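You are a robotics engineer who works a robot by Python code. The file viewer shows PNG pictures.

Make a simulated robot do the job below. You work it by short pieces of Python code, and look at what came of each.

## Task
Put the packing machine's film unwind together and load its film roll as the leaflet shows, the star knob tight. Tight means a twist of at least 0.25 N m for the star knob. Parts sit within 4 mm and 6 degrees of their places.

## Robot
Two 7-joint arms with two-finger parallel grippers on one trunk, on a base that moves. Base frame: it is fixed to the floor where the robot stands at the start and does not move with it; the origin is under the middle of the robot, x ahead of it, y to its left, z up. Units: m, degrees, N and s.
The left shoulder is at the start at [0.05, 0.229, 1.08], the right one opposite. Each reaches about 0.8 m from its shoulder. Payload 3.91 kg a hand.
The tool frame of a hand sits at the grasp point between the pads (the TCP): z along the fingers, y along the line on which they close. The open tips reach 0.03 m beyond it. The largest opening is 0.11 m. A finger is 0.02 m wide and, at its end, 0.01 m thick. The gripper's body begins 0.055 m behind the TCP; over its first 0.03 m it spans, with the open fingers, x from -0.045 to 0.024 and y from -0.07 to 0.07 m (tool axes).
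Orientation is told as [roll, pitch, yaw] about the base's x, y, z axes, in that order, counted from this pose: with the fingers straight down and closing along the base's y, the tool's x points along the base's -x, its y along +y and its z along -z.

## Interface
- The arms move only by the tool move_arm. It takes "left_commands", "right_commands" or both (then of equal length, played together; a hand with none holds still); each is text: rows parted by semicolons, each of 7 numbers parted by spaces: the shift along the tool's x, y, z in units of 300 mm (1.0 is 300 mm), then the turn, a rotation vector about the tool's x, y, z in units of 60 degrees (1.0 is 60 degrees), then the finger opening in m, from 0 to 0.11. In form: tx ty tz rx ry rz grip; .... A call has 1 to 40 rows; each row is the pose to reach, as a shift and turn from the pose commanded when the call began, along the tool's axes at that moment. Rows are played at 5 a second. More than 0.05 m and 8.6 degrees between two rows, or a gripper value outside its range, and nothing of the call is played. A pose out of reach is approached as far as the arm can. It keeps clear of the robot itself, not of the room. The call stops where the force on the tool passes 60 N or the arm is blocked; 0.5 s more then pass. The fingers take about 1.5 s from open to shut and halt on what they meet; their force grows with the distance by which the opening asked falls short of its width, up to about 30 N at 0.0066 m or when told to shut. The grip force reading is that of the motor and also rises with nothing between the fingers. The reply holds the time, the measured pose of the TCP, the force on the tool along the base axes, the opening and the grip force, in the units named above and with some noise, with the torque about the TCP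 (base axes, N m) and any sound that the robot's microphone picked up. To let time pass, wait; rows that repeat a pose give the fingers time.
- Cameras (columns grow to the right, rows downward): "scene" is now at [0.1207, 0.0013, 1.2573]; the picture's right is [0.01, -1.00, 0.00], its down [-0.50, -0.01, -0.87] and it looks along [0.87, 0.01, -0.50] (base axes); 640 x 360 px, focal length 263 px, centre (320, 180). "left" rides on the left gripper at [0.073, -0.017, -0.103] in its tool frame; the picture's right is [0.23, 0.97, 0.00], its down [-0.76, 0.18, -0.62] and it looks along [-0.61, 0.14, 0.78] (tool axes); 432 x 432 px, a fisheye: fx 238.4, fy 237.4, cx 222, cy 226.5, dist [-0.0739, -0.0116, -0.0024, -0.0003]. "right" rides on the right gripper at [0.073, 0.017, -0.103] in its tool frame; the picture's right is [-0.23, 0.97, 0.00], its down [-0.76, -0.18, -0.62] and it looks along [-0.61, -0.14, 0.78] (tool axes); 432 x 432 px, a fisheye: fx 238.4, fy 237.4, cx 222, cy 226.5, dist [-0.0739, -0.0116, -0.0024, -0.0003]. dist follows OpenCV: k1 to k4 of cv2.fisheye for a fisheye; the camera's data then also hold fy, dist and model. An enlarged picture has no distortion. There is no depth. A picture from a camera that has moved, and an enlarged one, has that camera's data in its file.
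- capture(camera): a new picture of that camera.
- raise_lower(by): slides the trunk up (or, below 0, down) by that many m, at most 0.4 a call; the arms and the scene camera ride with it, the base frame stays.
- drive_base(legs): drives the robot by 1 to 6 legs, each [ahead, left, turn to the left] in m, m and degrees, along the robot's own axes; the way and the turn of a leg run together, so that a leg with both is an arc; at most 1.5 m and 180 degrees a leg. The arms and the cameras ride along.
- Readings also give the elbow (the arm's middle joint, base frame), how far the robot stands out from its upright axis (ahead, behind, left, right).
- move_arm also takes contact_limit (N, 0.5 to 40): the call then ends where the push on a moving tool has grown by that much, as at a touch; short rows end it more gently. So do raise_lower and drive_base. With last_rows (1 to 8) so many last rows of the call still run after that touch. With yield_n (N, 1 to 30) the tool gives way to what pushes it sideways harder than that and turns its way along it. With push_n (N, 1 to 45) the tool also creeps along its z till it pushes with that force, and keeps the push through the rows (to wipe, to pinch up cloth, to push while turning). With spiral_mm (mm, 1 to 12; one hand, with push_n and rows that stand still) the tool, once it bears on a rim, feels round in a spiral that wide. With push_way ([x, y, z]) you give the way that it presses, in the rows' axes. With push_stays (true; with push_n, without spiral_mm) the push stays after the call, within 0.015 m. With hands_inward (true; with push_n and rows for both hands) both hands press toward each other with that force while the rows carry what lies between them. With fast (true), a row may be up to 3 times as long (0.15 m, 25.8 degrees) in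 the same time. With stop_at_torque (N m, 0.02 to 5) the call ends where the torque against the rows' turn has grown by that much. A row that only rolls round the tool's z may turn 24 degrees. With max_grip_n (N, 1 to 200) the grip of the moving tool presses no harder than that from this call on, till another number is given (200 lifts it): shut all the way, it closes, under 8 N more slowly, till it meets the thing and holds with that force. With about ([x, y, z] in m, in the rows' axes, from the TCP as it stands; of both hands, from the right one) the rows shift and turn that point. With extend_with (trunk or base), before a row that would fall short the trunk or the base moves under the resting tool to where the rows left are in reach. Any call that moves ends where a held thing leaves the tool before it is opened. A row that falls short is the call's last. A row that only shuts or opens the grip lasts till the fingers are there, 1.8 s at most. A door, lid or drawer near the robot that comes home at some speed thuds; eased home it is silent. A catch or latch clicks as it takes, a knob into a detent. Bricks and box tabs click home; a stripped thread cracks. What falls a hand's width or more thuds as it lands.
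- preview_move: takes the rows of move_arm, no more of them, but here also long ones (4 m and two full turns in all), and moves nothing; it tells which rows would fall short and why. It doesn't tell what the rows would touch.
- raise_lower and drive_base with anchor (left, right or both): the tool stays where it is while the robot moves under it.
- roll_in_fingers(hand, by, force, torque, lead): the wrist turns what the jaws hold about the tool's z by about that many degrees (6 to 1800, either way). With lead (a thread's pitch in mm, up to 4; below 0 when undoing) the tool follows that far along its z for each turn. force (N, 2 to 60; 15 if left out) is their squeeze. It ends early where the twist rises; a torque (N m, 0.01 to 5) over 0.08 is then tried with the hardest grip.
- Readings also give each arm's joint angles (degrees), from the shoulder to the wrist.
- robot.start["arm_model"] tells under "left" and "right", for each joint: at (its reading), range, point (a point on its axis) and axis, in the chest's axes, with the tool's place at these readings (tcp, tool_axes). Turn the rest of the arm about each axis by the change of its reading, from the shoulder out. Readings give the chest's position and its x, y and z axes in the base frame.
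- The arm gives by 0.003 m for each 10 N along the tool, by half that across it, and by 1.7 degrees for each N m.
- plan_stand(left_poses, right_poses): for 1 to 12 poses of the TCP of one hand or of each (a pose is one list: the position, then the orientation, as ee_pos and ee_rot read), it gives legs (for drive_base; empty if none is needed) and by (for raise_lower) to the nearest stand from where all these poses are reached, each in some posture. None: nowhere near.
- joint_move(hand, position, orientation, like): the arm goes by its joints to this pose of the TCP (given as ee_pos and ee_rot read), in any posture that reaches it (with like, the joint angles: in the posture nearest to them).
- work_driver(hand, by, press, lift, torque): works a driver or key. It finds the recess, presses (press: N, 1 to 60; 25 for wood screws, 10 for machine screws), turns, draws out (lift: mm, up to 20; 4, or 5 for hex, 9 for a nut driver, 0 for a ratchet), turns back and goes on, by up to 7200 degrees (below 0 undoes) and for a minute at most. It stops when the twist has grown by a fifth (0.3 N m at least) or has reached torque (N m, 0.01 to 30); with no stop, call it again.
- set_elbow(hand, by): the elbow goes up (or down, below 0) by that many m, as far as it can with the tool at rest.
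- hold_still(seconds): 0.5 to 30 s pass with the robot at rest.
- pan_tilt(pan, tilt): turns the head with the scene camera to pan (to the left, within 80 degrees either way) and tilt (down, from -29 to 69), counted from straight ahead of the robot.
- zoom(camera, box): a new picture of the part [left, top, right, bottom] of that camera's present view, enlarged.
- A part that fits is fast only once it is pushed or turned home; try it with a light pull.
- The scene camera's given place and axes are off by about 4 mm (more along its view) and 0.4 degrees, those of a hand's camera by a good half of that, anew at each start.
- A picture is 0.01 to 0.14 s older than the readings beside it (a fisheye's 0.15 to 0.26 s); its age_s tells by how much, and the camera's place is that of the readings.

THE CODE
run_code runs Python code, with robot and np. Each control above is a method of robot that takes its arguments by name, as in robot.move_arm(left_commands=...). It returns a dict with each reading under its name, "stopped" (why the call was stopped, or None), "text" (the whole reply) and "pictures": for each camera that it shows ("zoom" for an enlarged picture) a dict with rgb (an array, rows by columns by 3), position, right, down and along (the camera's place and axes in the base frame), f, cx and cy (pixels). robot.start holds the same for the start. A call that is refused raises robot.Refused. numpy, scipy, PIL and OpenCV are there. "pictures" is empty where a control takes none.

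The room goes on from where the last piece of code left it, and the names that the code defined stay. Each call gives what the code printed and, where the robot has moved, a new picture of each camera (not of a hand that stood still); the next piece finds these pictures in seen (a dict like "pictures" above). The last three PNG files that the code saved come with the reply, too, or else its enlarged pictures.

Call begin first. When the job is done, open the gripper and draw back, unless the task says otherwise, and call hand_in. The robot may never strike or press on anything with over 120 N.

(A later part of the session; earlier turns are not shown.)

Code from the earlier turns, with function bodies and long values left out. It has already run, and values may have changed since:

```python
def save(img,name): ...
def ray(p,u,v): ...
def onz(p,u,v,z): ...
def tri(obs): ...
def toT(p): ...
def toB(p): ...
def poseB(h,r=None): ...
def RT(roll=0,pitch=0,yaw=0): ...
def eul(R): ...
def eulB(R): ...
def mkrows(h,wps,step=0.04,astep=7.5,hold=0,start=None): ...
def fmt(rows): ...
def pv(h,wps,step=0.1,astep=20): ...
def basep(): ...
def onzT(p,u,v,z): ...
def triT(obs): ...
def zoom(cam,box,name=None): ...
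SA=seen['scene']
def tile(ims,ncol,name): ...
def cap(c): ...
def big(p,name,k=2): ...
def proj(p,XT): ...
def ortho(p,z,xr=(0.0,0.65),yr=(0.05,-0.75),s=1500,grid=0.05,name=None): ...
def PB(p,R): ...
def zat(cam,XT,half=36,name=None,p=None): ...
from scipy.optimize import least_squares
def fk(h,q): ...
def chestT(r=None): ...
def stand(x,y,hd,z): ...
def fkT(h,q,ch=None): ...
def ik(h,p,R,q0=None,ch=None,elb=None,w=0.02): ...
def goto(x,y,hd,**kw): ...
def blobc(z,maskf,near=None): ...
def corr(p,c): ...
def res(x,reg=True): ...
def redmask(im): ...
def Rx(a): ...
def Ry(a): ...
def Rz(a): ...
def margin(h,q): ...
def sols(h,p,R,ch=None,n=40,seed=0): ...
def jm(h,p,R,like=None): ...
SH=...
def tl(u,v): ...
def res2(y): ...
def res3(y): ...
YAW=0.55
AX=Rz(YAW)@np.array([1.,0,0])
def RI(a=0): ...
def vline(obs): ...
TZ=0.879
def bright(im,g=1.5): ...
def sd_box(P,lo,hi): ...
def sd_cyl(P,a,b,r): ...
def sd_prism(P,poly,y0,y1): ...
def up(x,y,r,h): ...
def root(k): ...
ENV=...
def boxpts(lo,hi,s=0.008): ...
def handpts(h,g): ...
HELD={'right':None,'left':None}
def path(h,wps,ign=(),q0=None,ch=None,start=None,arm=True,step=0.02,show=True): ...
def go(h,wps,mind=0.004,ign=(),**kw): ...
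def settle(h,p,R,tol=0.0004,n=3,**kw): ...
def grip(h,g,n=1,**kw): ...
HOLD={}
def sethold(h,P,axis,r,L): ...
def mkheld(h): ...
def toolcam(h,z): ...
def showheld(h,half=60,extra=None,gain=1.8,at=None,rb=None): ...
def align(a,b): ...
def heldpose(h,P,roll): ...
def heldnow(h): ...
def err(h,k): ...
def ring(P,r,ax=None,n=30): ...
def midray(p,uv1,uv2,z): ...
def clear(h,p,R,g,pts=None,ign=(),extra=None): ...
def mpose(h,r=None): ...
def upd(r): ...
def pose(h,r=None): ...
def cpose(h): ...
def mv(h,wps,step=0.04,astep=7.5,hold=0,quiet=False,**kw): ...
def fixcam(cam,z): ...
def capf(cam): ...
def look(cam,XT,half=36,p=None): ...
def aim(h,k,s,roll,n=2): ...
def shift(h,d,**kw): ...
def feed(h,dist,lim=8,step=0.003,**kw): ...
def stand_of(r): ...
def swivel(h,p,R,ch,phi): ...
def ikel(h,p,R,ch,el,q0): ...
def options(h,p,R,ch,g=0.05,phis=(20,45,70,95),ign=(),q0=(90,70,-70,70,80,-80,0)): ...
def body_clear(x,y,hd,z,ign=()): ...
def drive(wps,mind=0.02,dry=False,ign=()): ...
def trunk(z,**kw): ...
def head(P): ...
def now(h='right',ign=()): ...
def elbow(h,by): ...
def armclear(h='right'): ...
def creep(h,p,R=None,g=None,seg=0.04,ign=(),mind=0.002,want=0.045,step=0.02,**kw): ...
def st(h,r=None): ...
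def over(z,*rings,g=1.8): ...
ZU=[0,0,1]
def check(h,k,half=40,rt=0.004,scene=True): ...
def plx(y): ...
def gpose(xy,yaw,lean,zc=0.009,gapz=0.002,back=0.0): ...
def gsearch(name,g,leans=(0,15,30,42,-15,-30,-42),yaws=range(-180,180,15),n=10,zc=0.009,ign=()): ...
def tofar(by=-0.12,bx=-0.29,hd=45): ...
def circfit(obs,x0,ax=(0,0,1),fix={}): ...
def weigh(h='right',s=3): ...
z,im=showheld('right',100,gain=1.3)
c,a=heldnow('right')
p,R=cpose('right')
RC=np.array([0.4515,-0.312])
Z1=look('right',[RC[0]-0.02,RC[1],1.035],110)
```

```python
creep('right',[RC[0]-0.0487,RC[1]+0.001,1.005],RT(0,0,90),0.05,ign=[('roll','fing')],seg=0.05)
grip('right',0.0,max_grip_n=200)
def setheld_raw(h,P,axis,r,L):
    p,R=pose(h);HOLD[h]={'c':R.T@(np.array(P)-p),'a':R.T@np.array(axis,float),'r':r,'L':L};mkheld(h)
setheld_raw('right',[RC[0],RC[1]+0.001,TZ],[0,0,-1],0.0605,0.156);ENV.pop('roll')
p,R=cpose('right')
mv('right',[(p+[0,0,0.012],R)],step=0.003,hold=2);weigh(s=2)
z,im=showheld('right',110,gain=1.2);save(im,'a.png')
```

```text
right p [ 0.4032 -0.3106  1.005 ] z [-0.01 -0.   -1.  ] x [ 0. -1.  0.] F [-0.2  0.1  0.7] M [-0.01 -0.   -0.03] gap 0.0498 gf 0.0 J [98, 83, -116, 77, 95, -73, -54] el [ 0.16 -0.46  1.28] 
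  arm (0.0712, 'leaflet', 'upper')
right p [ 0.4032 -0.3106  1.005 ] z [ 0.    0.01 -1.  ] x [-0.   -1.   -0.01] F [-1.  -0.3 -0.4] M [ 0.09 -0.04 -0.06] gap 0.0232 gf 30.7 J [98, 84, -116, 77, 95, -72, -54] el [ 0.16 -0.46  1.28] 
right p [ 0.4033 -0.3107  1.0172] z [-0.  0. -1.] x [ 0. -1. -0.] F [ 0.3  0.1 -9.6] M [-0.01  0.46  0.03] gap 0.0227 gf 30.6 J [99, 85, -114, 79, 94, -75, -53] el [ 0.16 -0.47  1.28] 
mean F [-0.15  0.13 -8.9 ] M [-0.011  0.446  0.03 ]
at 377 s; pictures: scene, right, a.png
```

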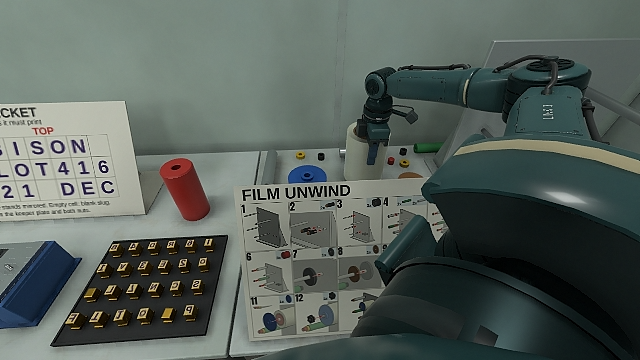

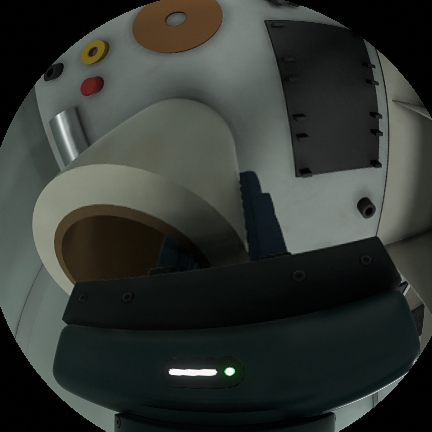

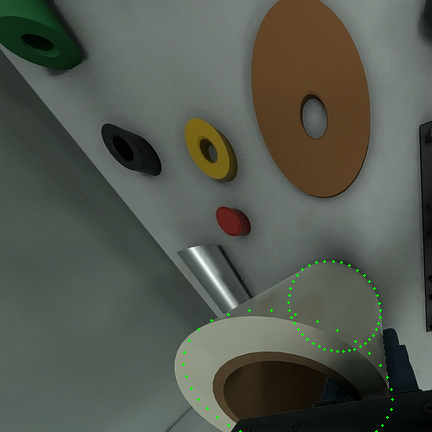

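```python
p,R=cpose('right')
creep('right',[p[0],p[1],1.06],R,ign=[('table','held')],step=0.008,seg=0.05)
creep('right',[0.455,-0.25,1.06],R,step=0.01,seg=0.09)
drive([(-0.30,-0.145,None),(-0.30,0.25,None)],mind=0.012)
st('right');print(heldnow('right'))
```

```text
right p [ 0.4034 -0.3107  1.0598] z [-0.  0. -1.] x [ 0. -1. -0.] F [ 0.1  0.2 -9.8] M [-0.01  0.48 -0.03] gap 0.0227 gf 29.8 J [102, 86, -110, 80, 92, -83, -53] el [ 0.15 -0.47  1.29] 
  arm (0.0674, 'S1', 'upper')
right p [ 0.4549 -0.2501  1.0602] z [-0.  0. -1.] x [ 0. -1. -0.] F [-0.1  0.1 -8.6] M [-0.    0.43 -0.02] gap 0.0227 gf 30.3 J [97, 70, -108, 62, 98, -81, -56] el [ 0.2  -0.4   1.29] 
  arm (0.0793, 'leaflet', 'upper')
drive clearance (0.02, 'grey1', 'right held')
base [-0.293  0.258] 43.3 None
right p [0.4397 0.1496 1.0607] z [ 0.  0. -1.] x [ 0. -1. -0.] F [-0.   0.4 -9.2] M [-0.    0.43 -0.01] gap 0.0227 gf 30.4 J [97, 70, -108, 62, 98, -81, -56] el [ 0.18 -0.    1.29] 
(array([0.488 , 0.1488, 0.9347]), array([ 0.    , -0.0035, -1.    ]))
at 385 s; pictures: scene, right, left
```

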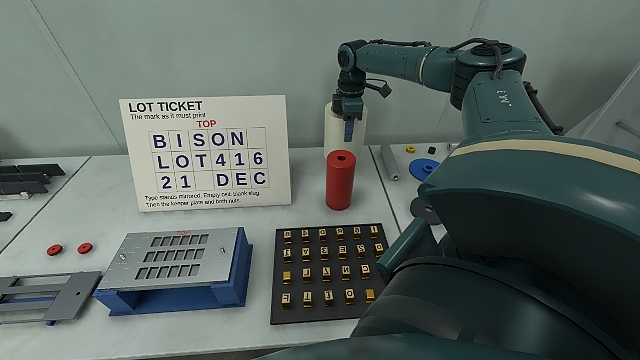

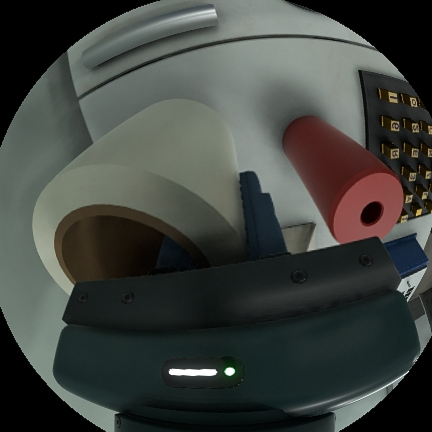

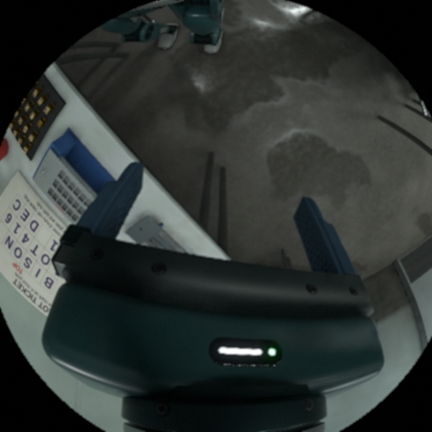

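```python
p,R=cpose('right')
creep('right',[0.457,0.20,1.04],RT(0,0,90),step=0.01,seg=0.09)
p,R=cpose('right')
mv('right',[([p[0],p[1],1.011],R)],step=0.006,quiet=True)
mv('right',[([p[0],p[1],0.998],R)],step=0.001,contact_limit=10)
weigh(s=1);c,a=heldnow('right');print(c,a);ROLLP=c.copy()
grip('right',0.05);HELD['right']=None
ENV['roll']=up(c[0],c[1],0.0605,0.156)
p,R=cpose('right')
creep('right',[p[0],p[1],1.12],R,seg=0.06,ign=[('roll','fing')])
upd(robot.hold_still(seconds=0.5))
Z1=look('right',[c[0]-0.02,c[1],1.035],110);save(over(Z1,ring([c[0],c[1],1.035],0.0605,ZU),ring([c[0],c[1],1.035],0.038,ZU),g=1.2),'a.png')
creep('right',[0.36,0.10,1.18],RT(0,-10,30),0.036,seg=0.1)
```

```text
right p [0.4571 0.1996 1.0408] z [ 0.  0. -1.] x [ 0. -1. -0.] F [ 0.2  0.1 -9.5] M [0.   0.45 0.03] gap 0.0227 gf 30.1 J [92, 60, -106, 52, 100, -79, -56] el [0.2  0.05 1.29] 
  arm (0.0857, 'leaflet', 'upper')
right p [0.4565 0.1998 1.0056] z [ 0.  0. -1.] x [-0. -1. -0.] F [-0.8 -0.5 -7.9] M [ 0.02  0.36 -0.07] gap 0.0227 gf 30.0 J [87, 59, -105, 50, 100, -75, -57] el [0.2  0.05 1.27] stopped in row 12 (right hand): the force on the tool changed by as much as was asked; the commanded pose now 
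mean F [ 0.15 -0.13 -9.1 ] M [0.01 0.44 0.  ]
[0.505  0.1994 0.8798] [ 0.     -0.0035 -1.    ]
right p [0.4569 0.2    1.0046] z [ 0.  0. -1.] x [ 0. -1. -0.] F [ 1.3 -0.2  0.6] M [-0.   -0.04  0.02] gap 0.0497 gf 0.0 J [86, 58, -105, 49, 101, -75, -57] el [0.2  0.06 1.27] 
right p [0.4573 0.2001 1.1199] z [ 0.  0. -1.] x [ 0. -1. -0.] F [ 0.2 -0.3 -0.2] M [-0.01 -0.   -0.02] gap 0.0497 gf 0.1 J [100, 61, -103, 52, 96, -90, -56] el [0.2  0.05 1.31] 
  arm (0.1068, 'leaflet', 'upper')
right p [0.3602 0.1001 1.1798] z [ 0.15  0.09 -0.98] x [-0.85 -0.5  -0.18] F [0.3 0.1 0.1] M [ 0.02 -0.03  0.  ] gap 0.0356 gf 0.0 J [109, 94, -93, 94, 88, -96, 13] el [ 0.11 -0.1   1.28] 
  arm (0.0779, 'leaflet', 'upper')
at 400 s; pictures: scene, right, a.png
```

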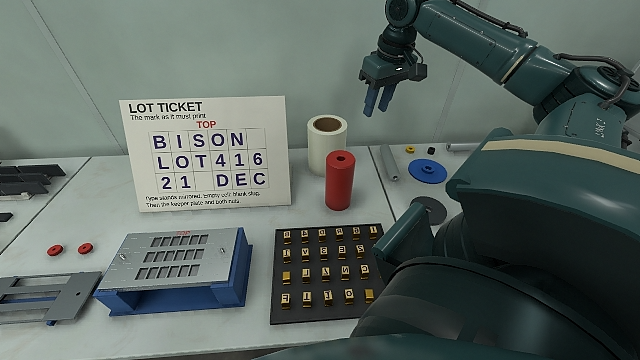

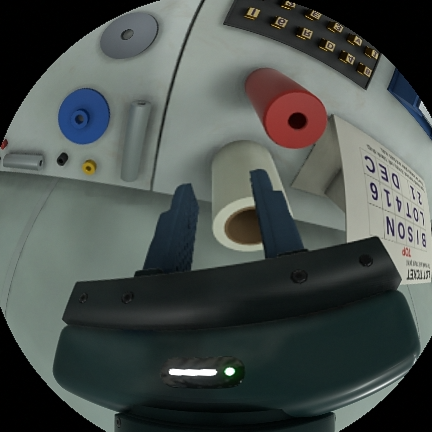

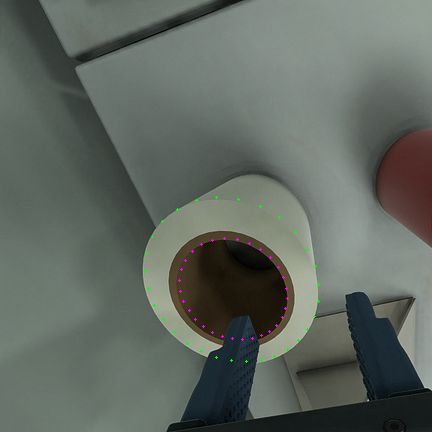

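```python
def gpose(xy,yaw,lean,gapz=0.0025):
    R=Rz(yaw)@Ry(-lean)@RT()
    sg=np.sign(lean);k=min(abs(lean)/40,1)
    K=np.array([sg*0.007*k,0,0.027]);low=np.array([sg*0.01,0,0.03])
    p=np.array([xy[0],xy[1],0])-R@K;p[2]=TZ+gapz-(R@low)[2]
    return p,R
def gsearch(name,g,leans=(42,-52),yaws=range(-180,180,15),n=6,ign=()):
    xy=ENV[name][1];out=[]
    for lean in leans:
        for yaw in yaws:
            p,R=gpose(xy,yaw,lean)
            c=clear('right',p,R,g,None,(name,('table','fing'))+tuple(ign))[0]
            out.append((c[0],yaw,lean,c[1],c[2]))
    out.sort(reverse=True);return out[:n]
def ssearch(p,R,g,stands,ign=(),phis=(35,55,75),n=2):
    out=[]
    for s in stands:
        for o in options('right',p,R,stand(*s),g,phis,ign):
            out.append((round(min(o[3][0],0.06)+min(o[2],15)*0.001,3),s,o[0],list(o[1]),o[2],o[3]))
    out.sort(key=lambda a:-a[0]);return out[:n]
for k in ('sp1','sp2','sp3'):
    print(k)
    for c,yaw,lean,n1,n2 in gsearch(k,0.036,n=7):
        p,R=gpose(ENV[k][1],yaw,lean)
        ss=ssearch(p,R,0.036,[(bx,ENV[k][1][1]+dy,45,1.283) for bx in (-0.26,) for dy in (0.05,0.2,0.35)],ign=(k,),n=1)
        print('  ',c,yaw,lean,n1,n2,[(a[0],np.round(a[1],2).tolist(),a[2],np.array(a[3]).tolist(),a[5]) for a in ss])
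```

```text
sp1
   0.0245 -180 42 rack fing [(0.065, [-0.26, -0.14, 45.0, 1.28], 55, [83, 65, -127, 78, 132, -77, -142], (0.0495, 'leaflet', 'upper'))]
   0.0216 -165 42 lbase fing [(0.065, [-0.26, -0.14, 45.0, 1.28], 55, [84, 60, -128, 77, 126, -81, -149], (0.0498, 'leaflet', 'upper'))]
   0.0214 165 42 rack fing [(0.066, [-0.26, -0.14, 45.0, 1.28], 55, [83, 71, -127, 80, 137, -71, -135], (0.0505, 'leaflet', 'upper'))]
   0.0172 -150 42 lbase fing [(0.066, [-0.26, -0.14, 45.0, 1.28], 55, [85, 56, -129, 78, 120, -84, -155], (0.0512, 'leaflet', 'upper'))]
   0.0169 150 42 rack cam [(0.068, [-0.26, -0.14, 45.0, 1.28], 55, [82, 77, -127, 85, 141, -63, -127], (0.053, 'leaflet', 'upper'))]
   0.0153 45 -52 black body [(0.061, [-0.26, 0.01, 45.0, 1.28], 35, [90, 64, -145, 81, 111, -87, 6], (0.0589, 'leaflet', 'upper'))]
   0.0153 30 -52 black body [(0.058, [-0.26, 0.01, 45.0, 1.28], 35, [88, 66, -145, 74, 122, -88, 7], (0.0559, 'leaflet', 'upper'))]
sp2
   0.0222 15 42 blue fing [(0.061, [-0.26, -0.13, 45.0, 1.28], 35, [89, 59, -145, 62, 44, -13, 93], (0.0588, 'leaflet', 'upper'))]
   0.0216 0 42 blue cam [(0.061, [-0.26, -0.13, 45.0, 1.28], 35, [89, 55, -145, 62, 50, -25, 103], (0.0589, 'leaflet', 'upper'))]
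   0.0203 60 42 grey2 body [(0.005, [-0.26, -0.13, 45.0, 1.28], 75, [53, 58, -78, 27, 145, -45, -78], (-0.0103, 'leaflet', 'upper'))]
   0.0193 45 42 blue fing [(0.028, [-0.26, -0.13, 45.0, 1.28], 55, [67, 65, -109, 47, 158, -21, -62], (0.0219, 'leaflet', 'upper'))]
   0.0192 30 42 blue fing [(0.058, [-0.26, -0.13, 45.0, 1.28], 35, [85, 62, -140, 58, 156, -4, -34], (0.0512, 'leaflet', 'upper'))]
   0.0191 -15 42 hub cam [(0.06, [-0.26, 0.02, 45.0, 1.28], 35, [89, 68, -145, 62, 50, -26, 103], (0.0575, 'leaflet', 'upper'))]
   0.019 -45 42 grey1 cam [(0.048, [-0.26, 0.02, 45.0, 1.28], 35, [83, 55, -142, 47, 76, -46, 109], (0.0429, 'leaflet', 'upper'))]
sp3
   0.0146 -45 42 wall body [(0.032, [-0.26, -0.29, 45.0, 1.28], 35, [75, 51, -136, 32, 84, -45, 97], (0.0213, 'leaflet', 'upper'))]
   0.0134 -30 42 green fing [(0.05, [-0.26, -0.29, 45.0, 1.28], 35, [82, 58, -141, 47, 72, -34, 98], (0.0441, 'leaflet', 'upper'))]
   0.0125 165 -52 cap3 body [(0.034, [-0.26, -0.14, 45.0, 1.28], 35, [56, 75, -116, 44, 17, -11, -55], (0.0193, 'leaflet', 'upper'))]
   0.0114 -15 42 green fing [(0.035, [-0.26, -0.14, 45.0, 1.28], 35, [60, 73, -119, 35, 113, -12, 31], (0.02, 'leaflet', 'upper'))]
   0.0073 150 -52 cap3 body [(0.046, [-0.26, -0.29, 45.0, 1.28], 35, [79, 58, -140, 52, 48, -39, -59], (0.0387, 'leaflet', 'upper'))]
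   0.0 0 42 gusset body [(0.008, [-0.26, -0.14, 45.0, 1.28], 55, [33, 73, -73, 28, 140, -20, -28], (-0.007, 'leaflet', 'upper'))]
   0.0 -180 -52 gusset body [(0.021, [-0.26, -0.14, 45.0, 1.28], 35, [42, 76, -101, 37, 63, 9, -112], (0.0059, 'plate', 'fore'))]
at 400 s; pictures: none, as the robot has not moved
```

```python
def tiltR(roll,tilt): return RI(roll)@align([np.sin(np.radians(tilt)),0,np.cos(np.radians(tilt))],[0,0,1])
def slidepose(k,s,roll,tilt,K=(0.0,0,0.022)):
    R=tiltR(roll,tilt);return SH[k]+AX*s-R@np.array(K),R
for k in ('S1','S2','S3'):
    L=plx(SH[k][1])-SH[k][0];out=[]
    for tilt in (40,-48):
        for roll in range(-180,180,20):
            c=min(clear('right',*slidepose(k,s,roll,tilt),0.022,None,((k,'fing'),('plate','fing'),(k,'body'),(k,'cam')))[0] for s in (0.03,0.12,L-0.011))
            own=min(x for x in clear('right',*slidepose(k,L-0.011,roll,tilt),0.022) if x[1]==k and x[2]!='fing')
            if c[0]>0.015: out.append((tilt,roll,c[0],c[1],own[0]))
    print(k,out)
```

```text
S1 [(40, -160, 0.021, 'S2', 0.0098), (40, -100, 0.0189, 'leaflet', 0.0098), (40, -80, 0.0422, 'leaflet', 0.0098), (40, -60, 0.0461, 'S1', 0.0098), (40, -40, 0.0461, 'S1', 0.0098), (40, -20, 0.0461, 'S1', 0.0098), (40, 0, 0.0461, 'S1', 0.0098), (40, 20, 0.0461, 'S1', 0.0098), (40, 40, 0.0461, 'S1', 0.0098), (40, 60, 0.0294, 'plate', 0.0098), (40, 80, 0.0293, 'plate', 0.0098), (40, 120, 0.0172, 'SP', 0.0098), (40, 140, 0.0233, 'S2', 0.0098), (-48, -180, 0.0456, 'plate', 0.009), (-48, -160, 0.0287, 'plate', 0.009), (-48, -140, 0.028, 'plate', 0.009), (-48, -120, 0.028, 'plate', 0.009), (-48, -100, 0.0258, 'SP', 0.009), (-48, 80, 0.019, 'leaflet', 0.009), (-48, 100, 0.0396, 'leaflet', 0.009), (-48, 120, 0.0354, 'plate', 0.009), (-48, 140, 0.0337, 'plate', 0.009),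 (-48, 160, 0.0371, 'plate', 0.009)]
S2 [(40, -140, 0.0175, 'gusset', 0.0098), (40, -40, 0.0175, 'gusset', 0.0098), (40, 20, 0.0167, 'gusset', 0.0098), (40, 40, 0.0162, 'SP', 0.0098)]
S3 [(40, -20, 0.0175, 'S2', 0.0098), (-48, 160, 0.0174, 'S2', 0.009)]
at 400 s; pictures: none, as the robot has not moved
```

```python
def plan(k,g,cands,stands,phis=(35,55,70),n=5,pf=None):
    out=[]
    for yaw,lean in cands:
        p,R=(pf or gpose)(ENV[k][1],yaw,lean)
        c=clear('right',p,R,g,None,(k,('table','fing')))[0]
        if c[0]<0.005: continue
        for a in ssearch(p,R,g,stands,ign=(k,),phis=phis,n=1):
            out.append((a[0],f'yaw {yaw} lean {lean} hand {c} stand {np.round(a[1],2).tolist()} phi {a[2]} q {np.array(a[3]).tolist()} arm {a[5]}'))
    out.sort(reverse=True)
    for o in out[:n]: print('  ',o)
plan('sp1',0.036,[(180,0),(180,15),(150,15),(120,15),(90,15)],[(-0.28,y,45,1.283) for y in (-0.3,-0.2,-0.1)])
plan('sp2',0.036,[(0,15),(0,25),(20,20),(-20,20)],[(-0.26,y,45,1.283) for y in (-0.15,-0.05)])
plan('sp3',0.036,[(0,15),(-15,15),(-15,25),(-30,25)],[(-0.24,y,hd,1.283) for y,hd in ((-0.3,45),(-0.25,45),(-0.35,70))])
```

```text
(0.071, "yaw 180 lean 15 hand (0.0263, 'rack', 'fing') stand [-0.28, -0.3, 45.0, 1.28] phi 55 q [95, 45, -134, 85, 117, -54, -112] arm (0.058, 'leaflet', 'fore')")
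   (0.066, "yaw 150 lean 15 hand (0.015, 'lbase', 'fing') stand [-0.28, -0.3, 45.0, 1.28] phi 55 q [97, 50, -136, 90, 116, -45, -82] arm (0.0549, 'leaflet', 'fore')")
   (0.05, "yaw 120 lean 15 hand (0.0096, 'lbase', 'fing') stand [-0.28, -0.3, 45.0, 1.28] phi 55 q [99, 53, -139, 97, 105, -36, -45] arm (0.0418, 'leaflet', 'fore')")
   (0.037, "yaw 180 lean 0 hand (0.0227, 'lg1', 'body') stand [-0.28, -0.3, 45.0, 1.28] phi 70 q [85, 52, -117, 97, 82, -60, -88] arm (0.0224, 'leaflet', 'fore')")
   (0.035, "yaw 90 lean 15 hand (0.012, 'lbase', 'fing') stand [-0.28, -0.3, 45.0, 1.28] phi 70 q [84, 61, -117, 103, 78, -44, 1] arm (0.0195, 'leaflet', 'fore')")
   (0.061, "yaw 0 lean 25 hand (0.027, 'col3', 'fing') stand [-0.26, -0.05, 45.0, 1.28] phi 35 q [88, 60, -142, 49, 115, -29, 32] arm (0.0557, 'leaflet', 'upper')")
   (0.054, "yaw 20 lean 20 hand (0.026, 'blue', 'fing') stand [-0.26, -0.05, 45.0, 1.28] phi 35 q [81, 59, -136, 37, 139, -37, -12] arm (0.0425, 'leaflet', 'upper')")
   (0.051, "yaw -20 lean 20 hand (0.0248, 'col3', 'fing') stand [-0.26, -0.05, 45.0, 1.28] phi 35 q [84, 53, -142, 38, 121, -41, 47] arm (0.0464, 'leaflet', 'upper')")
   (0.044, "yaw 0 lean 15 hand (0.0271, 'col3', 'fing') stand [-0.26, -0.05, 45.0, 1.28] phi 35 q [79, 53, -138, 29, 138, -45, 11] arm (0.0347, 'leaflet', 'upper')")
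   (0.052, "yaw -30 lean 25 hand (0.0093, 'wall', 'body') stand [-0.24, -0.25, 45.0, 1.28] phi 35 q [81, 62, -139, 37, 115, -37, 53] arm (0.0444, 'leaflet', 'upper')")
   (0.034, "yaw -15 lean 25 hand (0.0093, 'green', 'fing') stand [-0.24, -0.25, 45.0, 1.28] phi 55 q [68, 69, -108, 41, 99, -38, 37] arm (0.0185, 'plate', 'fore')")
   (0.018, "yaw -15 lean 15 hand (0.0085, 'green', 'fing') stand [-0.24, -0.35, 70.0, 1.28] phi 35 q [84, 91, -145, 44, 134, -39, 26] arm (0.0161, 'plate', 'fore')")
   (0.008, "yaw 0 lean 15 hand (0.009, 'green', 'fing') stand [-0.24, -0.35, 70.0, 1.28] phi 35 q [83, 92, -145, 44, 142, -38, 3] arm (0.0062, 'plate', 'fore')")
at 400 s; pictures: none, as the robot has not moved
```

```python
creep('right',[0.36,0.12,1.21],RT(0,-5,70),0.036,seg=0.1)
drive([(-0.30,-0.08,45)])
creep('right',[0.29,-0.03,1.19],RT(0,0,170),0.036,seg=0.1)
drive([(-0.285,-0.26,45)])
head([0.3,-0.2,0.95])
pg,Rg=gpose(ENV['sp1'][1],180,15)
creep('right',[0.27,-0.19,1.09],Rg,seg=0.05)
creep('right',pg-Rg[:,2]*0.06,Rg,seg=0.04)
upd(robot.hold_still(seconds=0.5))
def partview(k,half=36,r=None,hh=None,g=1.8):
    e=ENV[k];c=np.array(e[1]);t=np.array(e[2])
    z=look('right',(c+t)/2,half);ax=(t-c)/np.linalg.norm(t-c)
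    return z,over(z,ring(c,e[3],ax),ring(t,e[3],ax),g=g)
Z1,im=partview('sp1');save(im,'a.png')
```

```text
right p [0.36   0.12   1.2102] z [ 0.03  0.08 -1.  ] x [-0.34 -0.94 -0.09] F [-0.2  0.6  0.1] M [-0.01 -0.03 -0.04] gap 0.0356 gf 0.2 J [108, 86, -89, 87, 92, -105, -26] el [ 0.14 -0.08  1.3 ] 
  arm (0.0866, 'leaflet', 'upper')
drive clearance (0.0862, 'leaflet', 'right upper')
base [-0.302 -0.087] 44.8 None
right p [ 0.2896 -0.0297  1.1897] z [ 0. -0. -1.] x [ 0.98 -0.17  0.01] F [-0.4  0.3  0.6] M [0.01 0.02 0.  ] gap 0.0356 gf 0.1 J [102, 66, -88, 95, 96, -102, -95] el [ 0.19 -0.31  1.31] 
  arm (0.098, 'leaflet', 'upper')
drive clearance (0.0653, 'S1', 'right upper')
base [-0.285 -0.262] 44.6 None
right p [ 0.2701 -0.1899  1.0906] z [-0.26  0.   -0.97] x [ 0.97  0.   -0.26] F [ 0.5 -0.7  0.6] M [-0.03 -0.02 -0.01] gap 0.0356 gf 0.0 J [88, 64, -89, 92, 103, -94, -107] el [ 0.21 -0.47  1.28] 
  arm (0.0591, 'S1', 'upper')
right p [ 0.2549 -0.1899  0.971 ] z [-0.26  0.   -0.97] x [ 0.97 -0.01 -0.26] F [-0.2  0.2 -0.3] M [-0.01 -0.01  0.01] gap 0.0356 gf 0.1 J [78, 62, -97, 90, 99, -77, -109] el [ 0.21 -0.46  1.25] 
  arm (0.0435, 'leaflet', 'upper')
at 423 s; pictures: scene, right, left, a.png
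```

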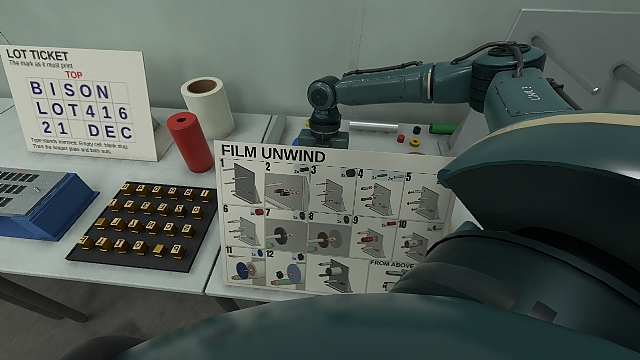

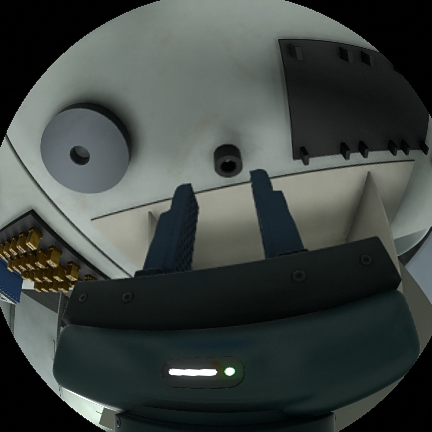

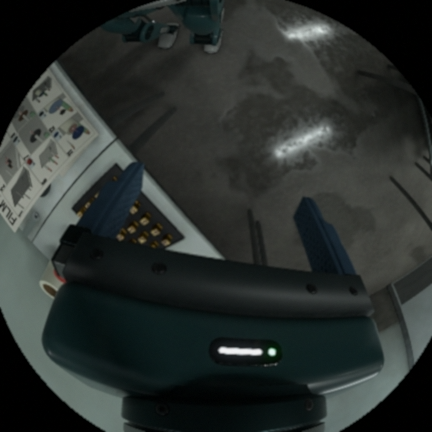

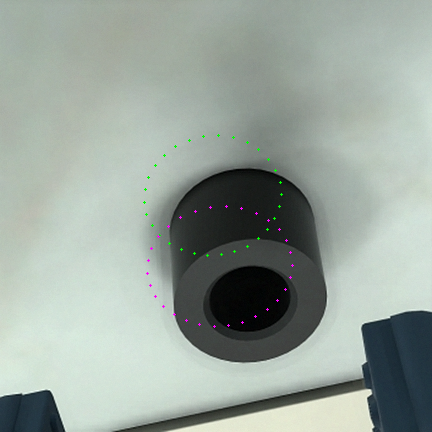

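```python
TZ=0.8785
def upfit(k,z,top,bot=(),fixr=None,fixh=None):
    e=ENV[k];x0=[e[1][0],e[1][1],e[3],e[2][2]-e[1][2]]
    def f(x):
        out=[]
        for pts,zz in ((top,TZ+x[3]),(bot,TZ)):
            for u,v in pts: out.append((np.linalg.norm(onzT(z,u,v,zz)[:2]-x[:2])-x[2])*1000)
        out.append((x[2]-x0[2])*(1e4 if fixr else 1));out.append((x[3]-x0[3])*(1e4 if fixh else 1))
        return out
    s=least_squares(f,x0,x_scale=0.001);x=s.x;print(k,x,np.round(s.fun[:-2],1));ENV[k]=up(*x);return x
upfit('sp1',Z1,[(174,303),(327,297),(247,239),(250,362)],[(243,169)])
print('bore',np.linalg.norm(onzT(Z1,210,300,0.896)-onzT(Z1,291,298,0.896)),np.linalg.norm(onzT(Z1,204,303,0.896)-onzT(Z1,297,300,0.896)))
def descend(k,yaw,lean,g=0.036,gapz=0.003):
    pg,Rg=gpose(ENV[k][1],yaw,lean,gapz)
    creep('right',pg-Rg[:,2]*0.03,Rg,g,seg=0.04,ign=(k,))
    creep('right',pg,Rg,g,seg=0.04,step=0.008,ign=(k,),mind=0.001,contact_limit=10)
    upd(robot.hold_still(seconds=0.5))
    z,im=partview(k,45);save(im,'a.png');return z
elbow('right',0.025)
Z1=descend('sp1',180,15)
```

```text
sp1 [ 0.2267 -0.1932  0.012   0.0178] [-0. -0.  0.  0. -0.]
bore 0.012746346583168963 0.014659509280111557
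right p [ 0.2549 -0.1899  0.971 ] z [-0.26 -0.   -0.97] x [ 0.97 -0.   -0.26] F [0.1 0.2 0. ] M [-0.02  0.01 -0.04] gap 0.0356 gf 0.0 J [88, 60, -111, 90, 104, -72, -110] el [ 0.22 -0.45  1.27] 
right p [ 0.2389 -0.193   0.9424] z [-0.26 -0.   -0.97] x [ 0.97  0.   -0.26] F [-0.   0.4 -0.2] M [ 0.   -0.01 -0.02] gap 0.0356 gf 0.0 J [84, 60, -112, 92, 102, -68, -108] el [ 0.21 -0.45  1.26] 
  arm (0.0543, 'leaflet', 'upper')
right p [ 0.2311 -0.1932  0.9133] z [-0.26 -0.   -0.97] x [ 0.97  0.   -0.26] F [-0.1  0.9  0. ] M [-0.04  0.03 -0.01] gap 0.0356 gf 0.0 J [81, 58, -112, 91, 100, -64, -108] el [ 0.21 -0.45  1.25] 
  arm (0.0419, 'leaflet', 'fore')
at 427 s; pictures: scene, right, a.png
```

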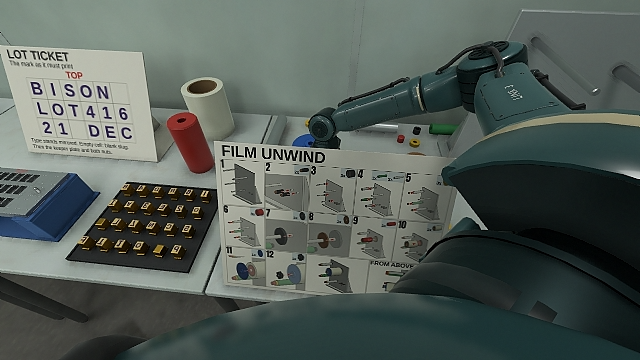

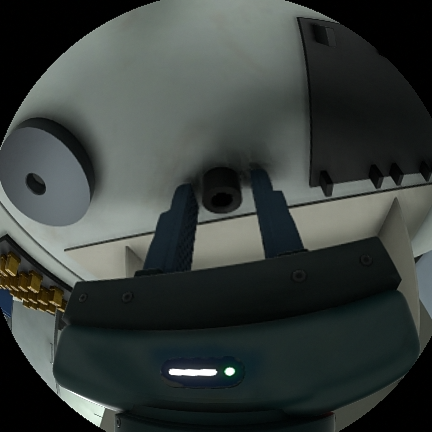

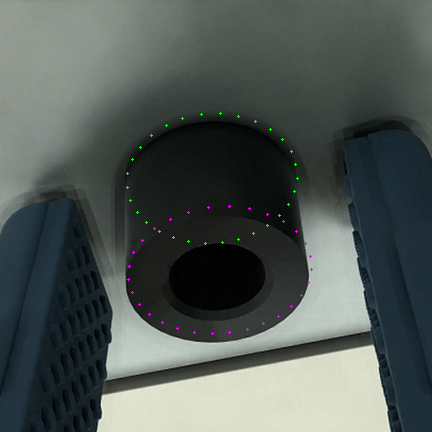

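```python
p,R=cpose('right')
r=mv('right',[(p-[0,0,0.006],R)],step=0.0005,contact_limit=4)
pp,RR=pose('right');print('low corner',pp+RR@np.array([0.01,0,0.03]))
cp=cap('right');print('by cam',toT(cp['position'])-RR@np.array([0.073,0.0172,-0.1031])+RR@np.array([0.01,0,0.03]))
shift('right',[0,0,0.0025]);upd(robot.hold_still(seconds=0.5))
Z1,im=partview('sp1',45);save(im,'a.png')
```

```text
right p [ 0.2317 -0.1924  0.9131] z [-0.26 -0.   -0.97] x [ 0.97  0.   -0.26] F [ 0.8 -0.2  0.2] M [-0.02  0.01 -0.04] gap 0.0356 gf 0.0 J [82, 58, -114, 90, 101, -63, -108] el [ 0.21 -0.44  1.25] stopped in row 9 (right hand): the force on the tool changed by as much as was asked; the commanded pose now l
low corner [ 0.2335 -0.1924  0.8815]
by cam [ 0.2328 -0.1936  0.8813]
right p [ 0.2317 -0.193   0.9157] z [-0.26 -0.   -0.97] x [ 0.97  0.   -0.26] F [-0.   0.1  0.7] M [ 0.    0.04 -0.01] gap 0.0356 gf 0.1 J [82, 58, -114, 91, 101, -63, -108] el [ 0.22 -0.44  1.25]
at 430 s; pictures: scene, a.png
```

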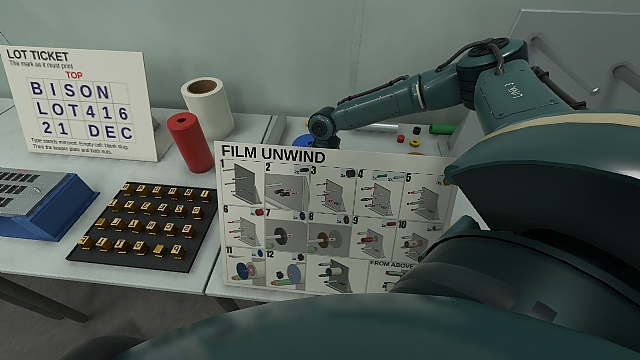

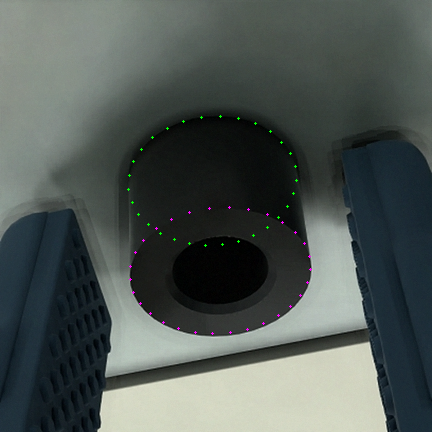

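```python
TZ=0.880
ENV['table']=('box',[-0.012,-0.96,0.80],[0.625,3,TZ])
for k,e in list(ENV.items()):
    if e[0]=='cyl' and abs(e[1][0]-e[2][0])<1e-6 and abs(e[1][1]-e[2][1])<1e-6: ENV[k]=up(e[1][0],e[1][1],e[3],e[2][2]-e[1][2])
for k in ('sp1','sp2','sp3'): ENV[k]=up(*ENV[k][1][:2],0.012,0.018)
upfit('sp1',Z1,[(130,273),(311,267),(215,209),(220,336)],[(213,116)],fixr=1,fixh=1)
def take(k,lift=0.04,gn=200):
    e=ENV[k];grip('right',0.0,max_grip_n=gn)
    sethold('right',e[1],[0,0,-1],e[3],e[2][2]-e[1][2]);ENV.pop(k)
    p,R=cpose('right')
    creep('right',p+[0,0,lift],ign=[('table','held'),('table','fing')],step=0.01,seg=0.05,mind=-0.002)
    upd(robot.hold_still(seconds=0.5))
    z,im=showheld('right',45 if e[3]<0.02 else 80);save(im,'a.png');return z
shift('right',[0,0,-0.0012],quiet=True)
Z1=take('sp1')
creep('right',[0.28,-0.19,1.10],seg=0.05)
creep('right',[0.28,-0.17,1.23],RT(0,0,150),seg=0.07)
```

```text
sp1 [ 0.2279 -0.1935  0.012   0.018 ] [-0.1 -0.1  0.  -0.  -0.1]
right p [ 0.2318 -0.1932  0.9148] z [-0.26 -0.   -0.97] x [ 0.97  0.   -0.26] F [ 0.2 -0.3  0.4] M [-0.03  0.01  0.04] gap 0.0212 gf 30.0 J [82, 58, -114, 91, 101, -63, -108] el [ 0.21 -0.44  1.25] 
raw in-hand [0.0053 0.0003 0.0346] [ 0.2605 -0.      0.9655]
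right p [ 0.2319 -0.1929  0.955 ] z [-0.26 -0.   -0.97] x [ 0.97  0.   -0.26] F [-0.2  0.3 -0.4] M [-0.01 -0.01 -0.01] gap 0.0212 gf 30.0 J [86, 61, -112, 95, 102, -69, -106] el [ 0.21 -0.46  1.27] 
  arm (0.0539, 'leaflet', 'fore')
right p [ 0.2796 -0.1899  1.0999] z [-0.26 -0.   -0.97] x [ 0.97  0.   -0.26] F [-0.4 -0.2 -0.9] M [-0.02  0.03  0.01] gap 0.0212 gf 30.0 J [100, 63, -104, 90, 109, -90, -110] el [ 0.21 -0.46  1.31] 
  arm (0.0759, 'S1', 'upper')
right p [ 0.2797 -0.1702  1.2297] z [ 0.  0. -1.] x [ 0.87 -0.5   0.  ] F [0.7 0.8 0. ] M [ 0.   -0.03 -0.01] gap 0.0212 gf 29.6 J [117, 59, -103, 94, 104, -100, -71] el [ 0.2  -0.46  1.36] 
  arm (0.1151, 'S1', 'upper')
at 440 s; pictures: scene, right, a.png
```

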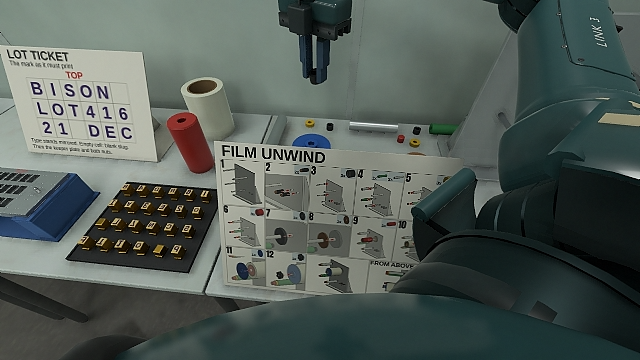

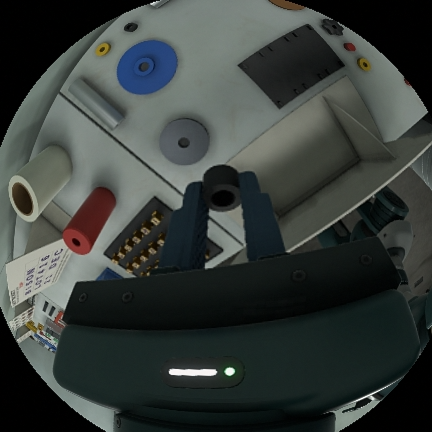

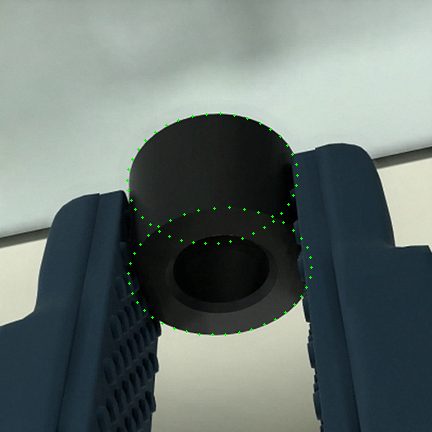

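```python
PG=0.06
def pushpose(k,s,roll,tilt=15,off=0.0078):
    R=tiltR(roll,-tilt);n=Rz(YAW)@Rx(roll)@np.array([0,0,1.])
    E=np.array([0.01,-(PG/2+0.0045),0.03])
    return SH[k]+AX*s-n*off-R@E,R
for k in ('S1','S2','S3'):
    L=plx(SH[k][1])-SH[k][0];out=[]
    for roll in range(-60,200,20):
        c=min(clear('right',*pushpose(k,s,roll),PG,None,((k,'fing'),('plate','fing'),('gusset','fing'),(k,'body'),(k,'cam'),(k,'wrist')))[0] for s in (0.0,0.1,L-0.019))
        out.append((roll,c[0],c[1]))
    print(k,out,[x for x in clear('right',*pushpose(k,L-0.019,0),PG) if x[1]==k])
def tonear(by,z,R,hz,hy,bx=-0.52):
    (x,y),hd=basep()
    drive([(bx,y,hd),(bx,y,0)])
    go('right',[([0.03,y-0.26,1.26],R)],step=0.03,astep=6)
    drive([(bx,by,0)])
    trunk(z);head([0.3,-0.7,1.05])
    go('right',[([0.07,hy,hz],R)],step=0.03,astep=6)
p1,R1_=heldpose('right',SH['S1'],20)
tonear(-0.38,1.283,R1_,p1[2],p1[1])
```

```text
S1 [(-60, 0.0609, 'SP'), (-40, 0.0535, 'SP'), (-20, 0.0453, 'SP'), (0, 0.0427, 'S2'), (20, 0.0356, 'S2'), (40, 0.0147, 'S2'), (60, 0.0391, 'S2'), (80, 0.0494, 'leaflet'), (100, 0.0362, 'leaflet'), (120, 0.0459, 'leaflet'), (140, 0.064, 'leaflet'), (160, 0.0853, 'leaflet'), (180, 0.0895, 'leaflet')] [(0.0019, 'S1', 'fing'), (0.0103, 'S1', 'body'), (0.0125, 'S1', 'wrist'), (0.0245, 'S1', 'cam')]
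S2 [(-60, 0.0184, 'S3'), (-40, 0.009, 'S3'), (-20, -0.0046, 'S3'), (0, 0.0112, 'S3'), (20, 0.0241, 'S3'), (40, 0.0246, 'cap1'), (60, 0.0369, 'cap1'), (80, 0.0485, 'knob'), (100, 0.0438, 'leaflet'), (120, 0.0334, 'leaflet'), (140, 0.0296, 'leaflet'), (160, 0.0381, 'leaflet'), (180, 0.0423, 'S1')] [(0.0019, 'S2', 'fing'), (0.0103, 'S2', 'body'), (0.0125, 'S2', 'wrist'), (0.0245, 'S2', 'cam')]
S3 [(-60, 0.0307, 'sens1'), (-40, 0.0204, 'sens1'), (-20, 0.0102, 'sens1'), (0, 0.0039, 'table'), (20, -0.0034, 'table'), (40, -0.0194, 'table'), (60, -0.0176, 'table'), (80, 0.002, 'table'), (100, 0.0142, 'cap1'), (120, 0.0181, 'S2'), (140, 0.0086, 'S2'), (160, -0.0046, 'S2'), (180, 0.0112, 'S2')] [(0.0019, 'S3', 'fing'), (0.0103, 'S3', 'body'), (0.0125, 'S3', 'wrist'), (0.0245, 'S3', 'cam')]
drive clearance (0.0422, 'leaflet', 'right held')
base [-0.524 -0.254] 0.8 None
right p [ 0.03   -0.5213  1.2609] z [ 0.96  0.1  -0.25] x [ 0.26 -0.33  0.91] F [-0.6 -0.  -0.1] M [ 0.02 -0.01  0.03] gap 0.0212 gf 30.2 J [108, 70, -105, 124, 23, -48, -79] el [-0.35 -0.77  1.32] 
drive clearance (0.1392, 'S1', 'right held')
base [-0.524 -0.382] 0.3 None
chest z 1.2865 None
right p [ 0.0718 -0.595   1.2468] z [ 0.96  0.09 -0.25] x [ 0.26 -0.33  0.91] F [-1.   0.2  0.7] M [ 0.02 -0.03 -0.02] gap 0.0212 gf 29.8 J [103, 56, -104, 116, 18, -53, -73] el [-0.29 -0.86  1.32]
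at 452 s; pictures: scene, right, left
```

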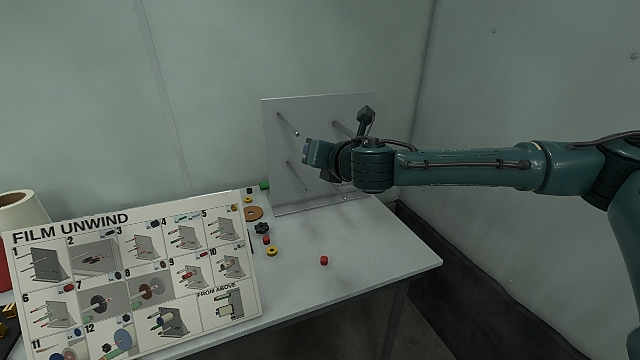

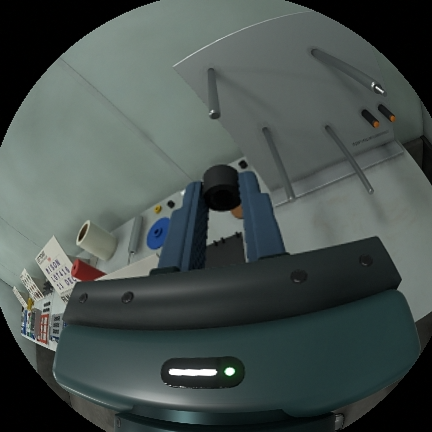

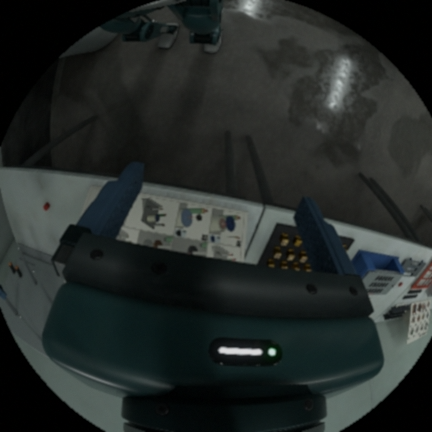

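```python
drive([(-0.44,-0.38,0)])
go('right',[heldpose('right',SH['S1']-AX*0.025,20)],step=0.02,hold=2)
aim('right','S1',-0.02,20,n=1)
z=check('right','S1')
```

```text
drive clearance (0.0205, 'S1', 'right held')
base [-0.431 -0.379] 0.3 None
right p [ 0.1457 -0.5947  1.2468] z [ 0.96  0.1  -0.25] x [ 0.26 -0.33  0.91] F [-0.9 -0.1 -0.3] M [ 0.   -0.01 -0.02] gap 0.0212 gf 29.7 J [103, 57, -104, 118, 18, -54, -73] el [-0.21 -0.86  1.32] 
  S1: depth -19.1 mm, to plate 223.4; lateral y,z [0.1 0.3] angle y,z [ 0.07 -0.02]
at 456 s; pictures: scene, right, left, a.png
```

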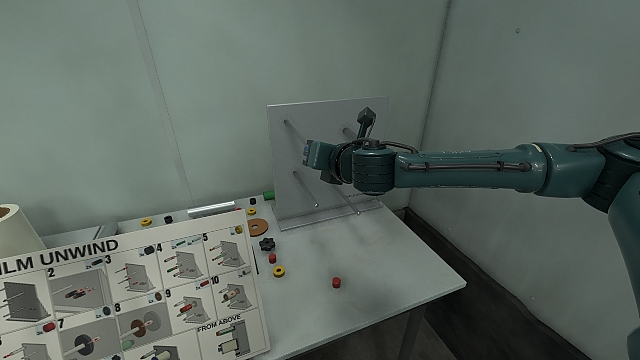

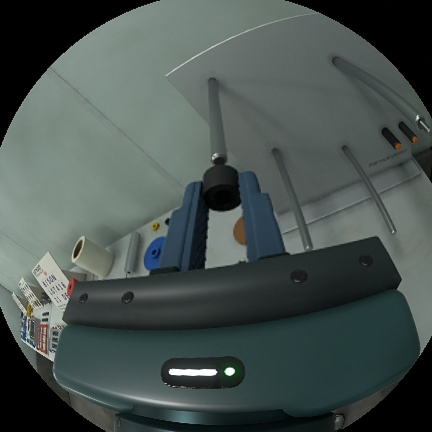

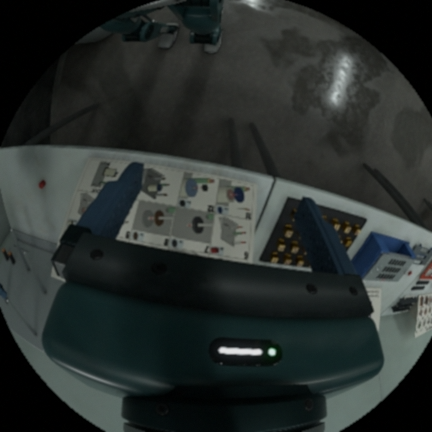

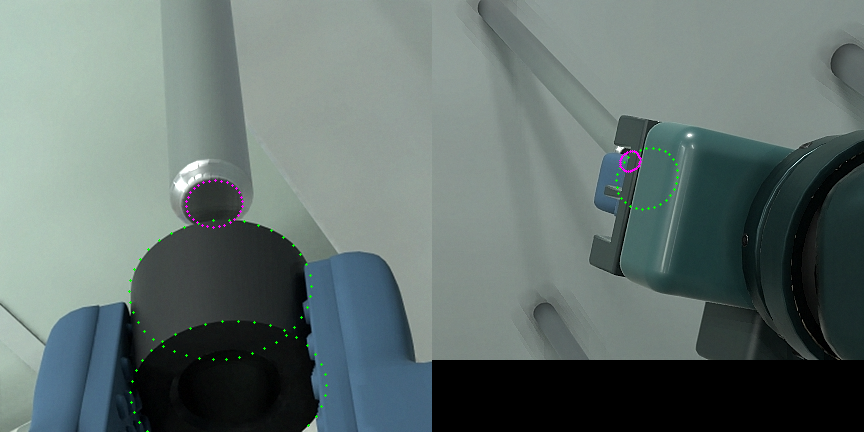

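```python
feed('right',0.064,8,0.003);s,_=err('right','S1')
z,im=showheld('right',50);save(im,'a.png')
```

```text
right p [ 0.2165 -0.5932  1.244 ] z [ 0.96  0.1  -0.25] x [ 0.26 -0.33  0.91] F [-0.  -2.5  0.5] M [-0.03 -0.04 -0.07] gap 0.0212 gf 29.6 J [100, 49, -103, 101, 20, -45, -75] el [-0.17 -0.83  1.32] 
  S1: depth 44.6 mm, to plate 159.7; lateral y,z [ 0.  -0.1] angle y,z [ 0.08 -0.05]
at 461 s; pictures: scene, right, a.png
```

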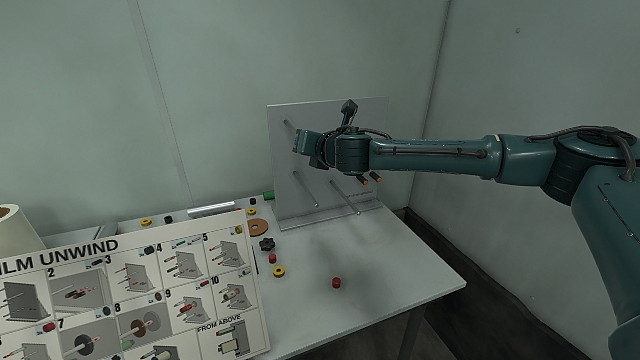

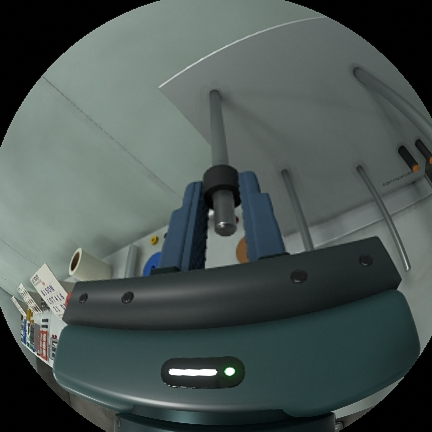

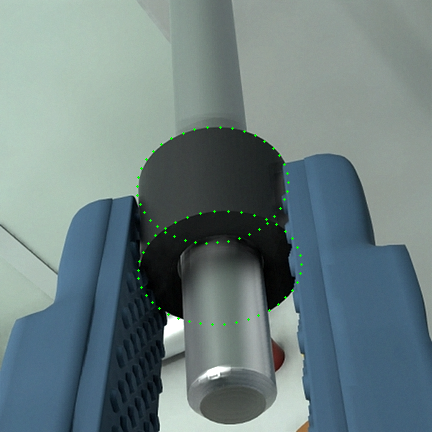

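```python
def release(g,back,ign=()):
    grip('right',g);HELD['right']=None
    p,R=cpose('right');go('right',[(p-AX*back,R)],step=0.015,ign=ign,mind=0.001,quiet=True)
release(PG,0.06)
go('right',[pushpose('S1',-0.02,-10)],step=0.02,hold=2)
mv('right',[pushpose('S1',-0.012,-10)],hold=2,quiet=True)
feed('right',0.034,5,0.003)
def pushview(k,s,half=55):
    upd(robot.hold_still(seconds=0.5));p,R=pose('right')
    z=look('right',SH[k]+AX*s,half)
    E=np.array([[0.01,-(PG/2+y),0.03] for y in np.linspace(0,0.01,6)])@R.T+p
    save(over(z,ring(SH[k]+AX*s,0.012),E,g=1.5),'a.png')
pushview('S1',0.0266)
```

```text
right p [ 0.2165 -0.5932  1.244 ] z [ 0.96  0.1  -0.25] x [ 0.27 -0.33  0.91] F [ 0.2 -0.1  0.5] M [-0.01 -0.01  0.02] gap 0.0596 gf 0.1 J [100, 49, -103, 101, 20, -45, -75] el [-0.17 -0.83  1.32] 
right p [ 0.1631 -0.6306  1.2195] z [0.97 0.05 0.26] x [-0.26  0.16  0.95] F [ 0.1 -0.2  0. ] M [-0.03 -0.03 -0.02] gap 0.0596 gf 0.0 J [88, 57, -109, 110, -39, -61, -68] el [-0.2  -0.86  1.27] 
right p [ 0.1998 -0.6304  1.2229] z [0.97 0.05 0.25] x [-0.26  0.17  0.95] F [-0.2  0.2 -0.5] M [-0.03  0.03 -0.03] gap 0.0596 gf 0.1 J [90, 52, -110, 102, -37, -57, -66] el [-0.18 -0.85  1.27]
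at 469 s; pictures: scene, right, a.png
```

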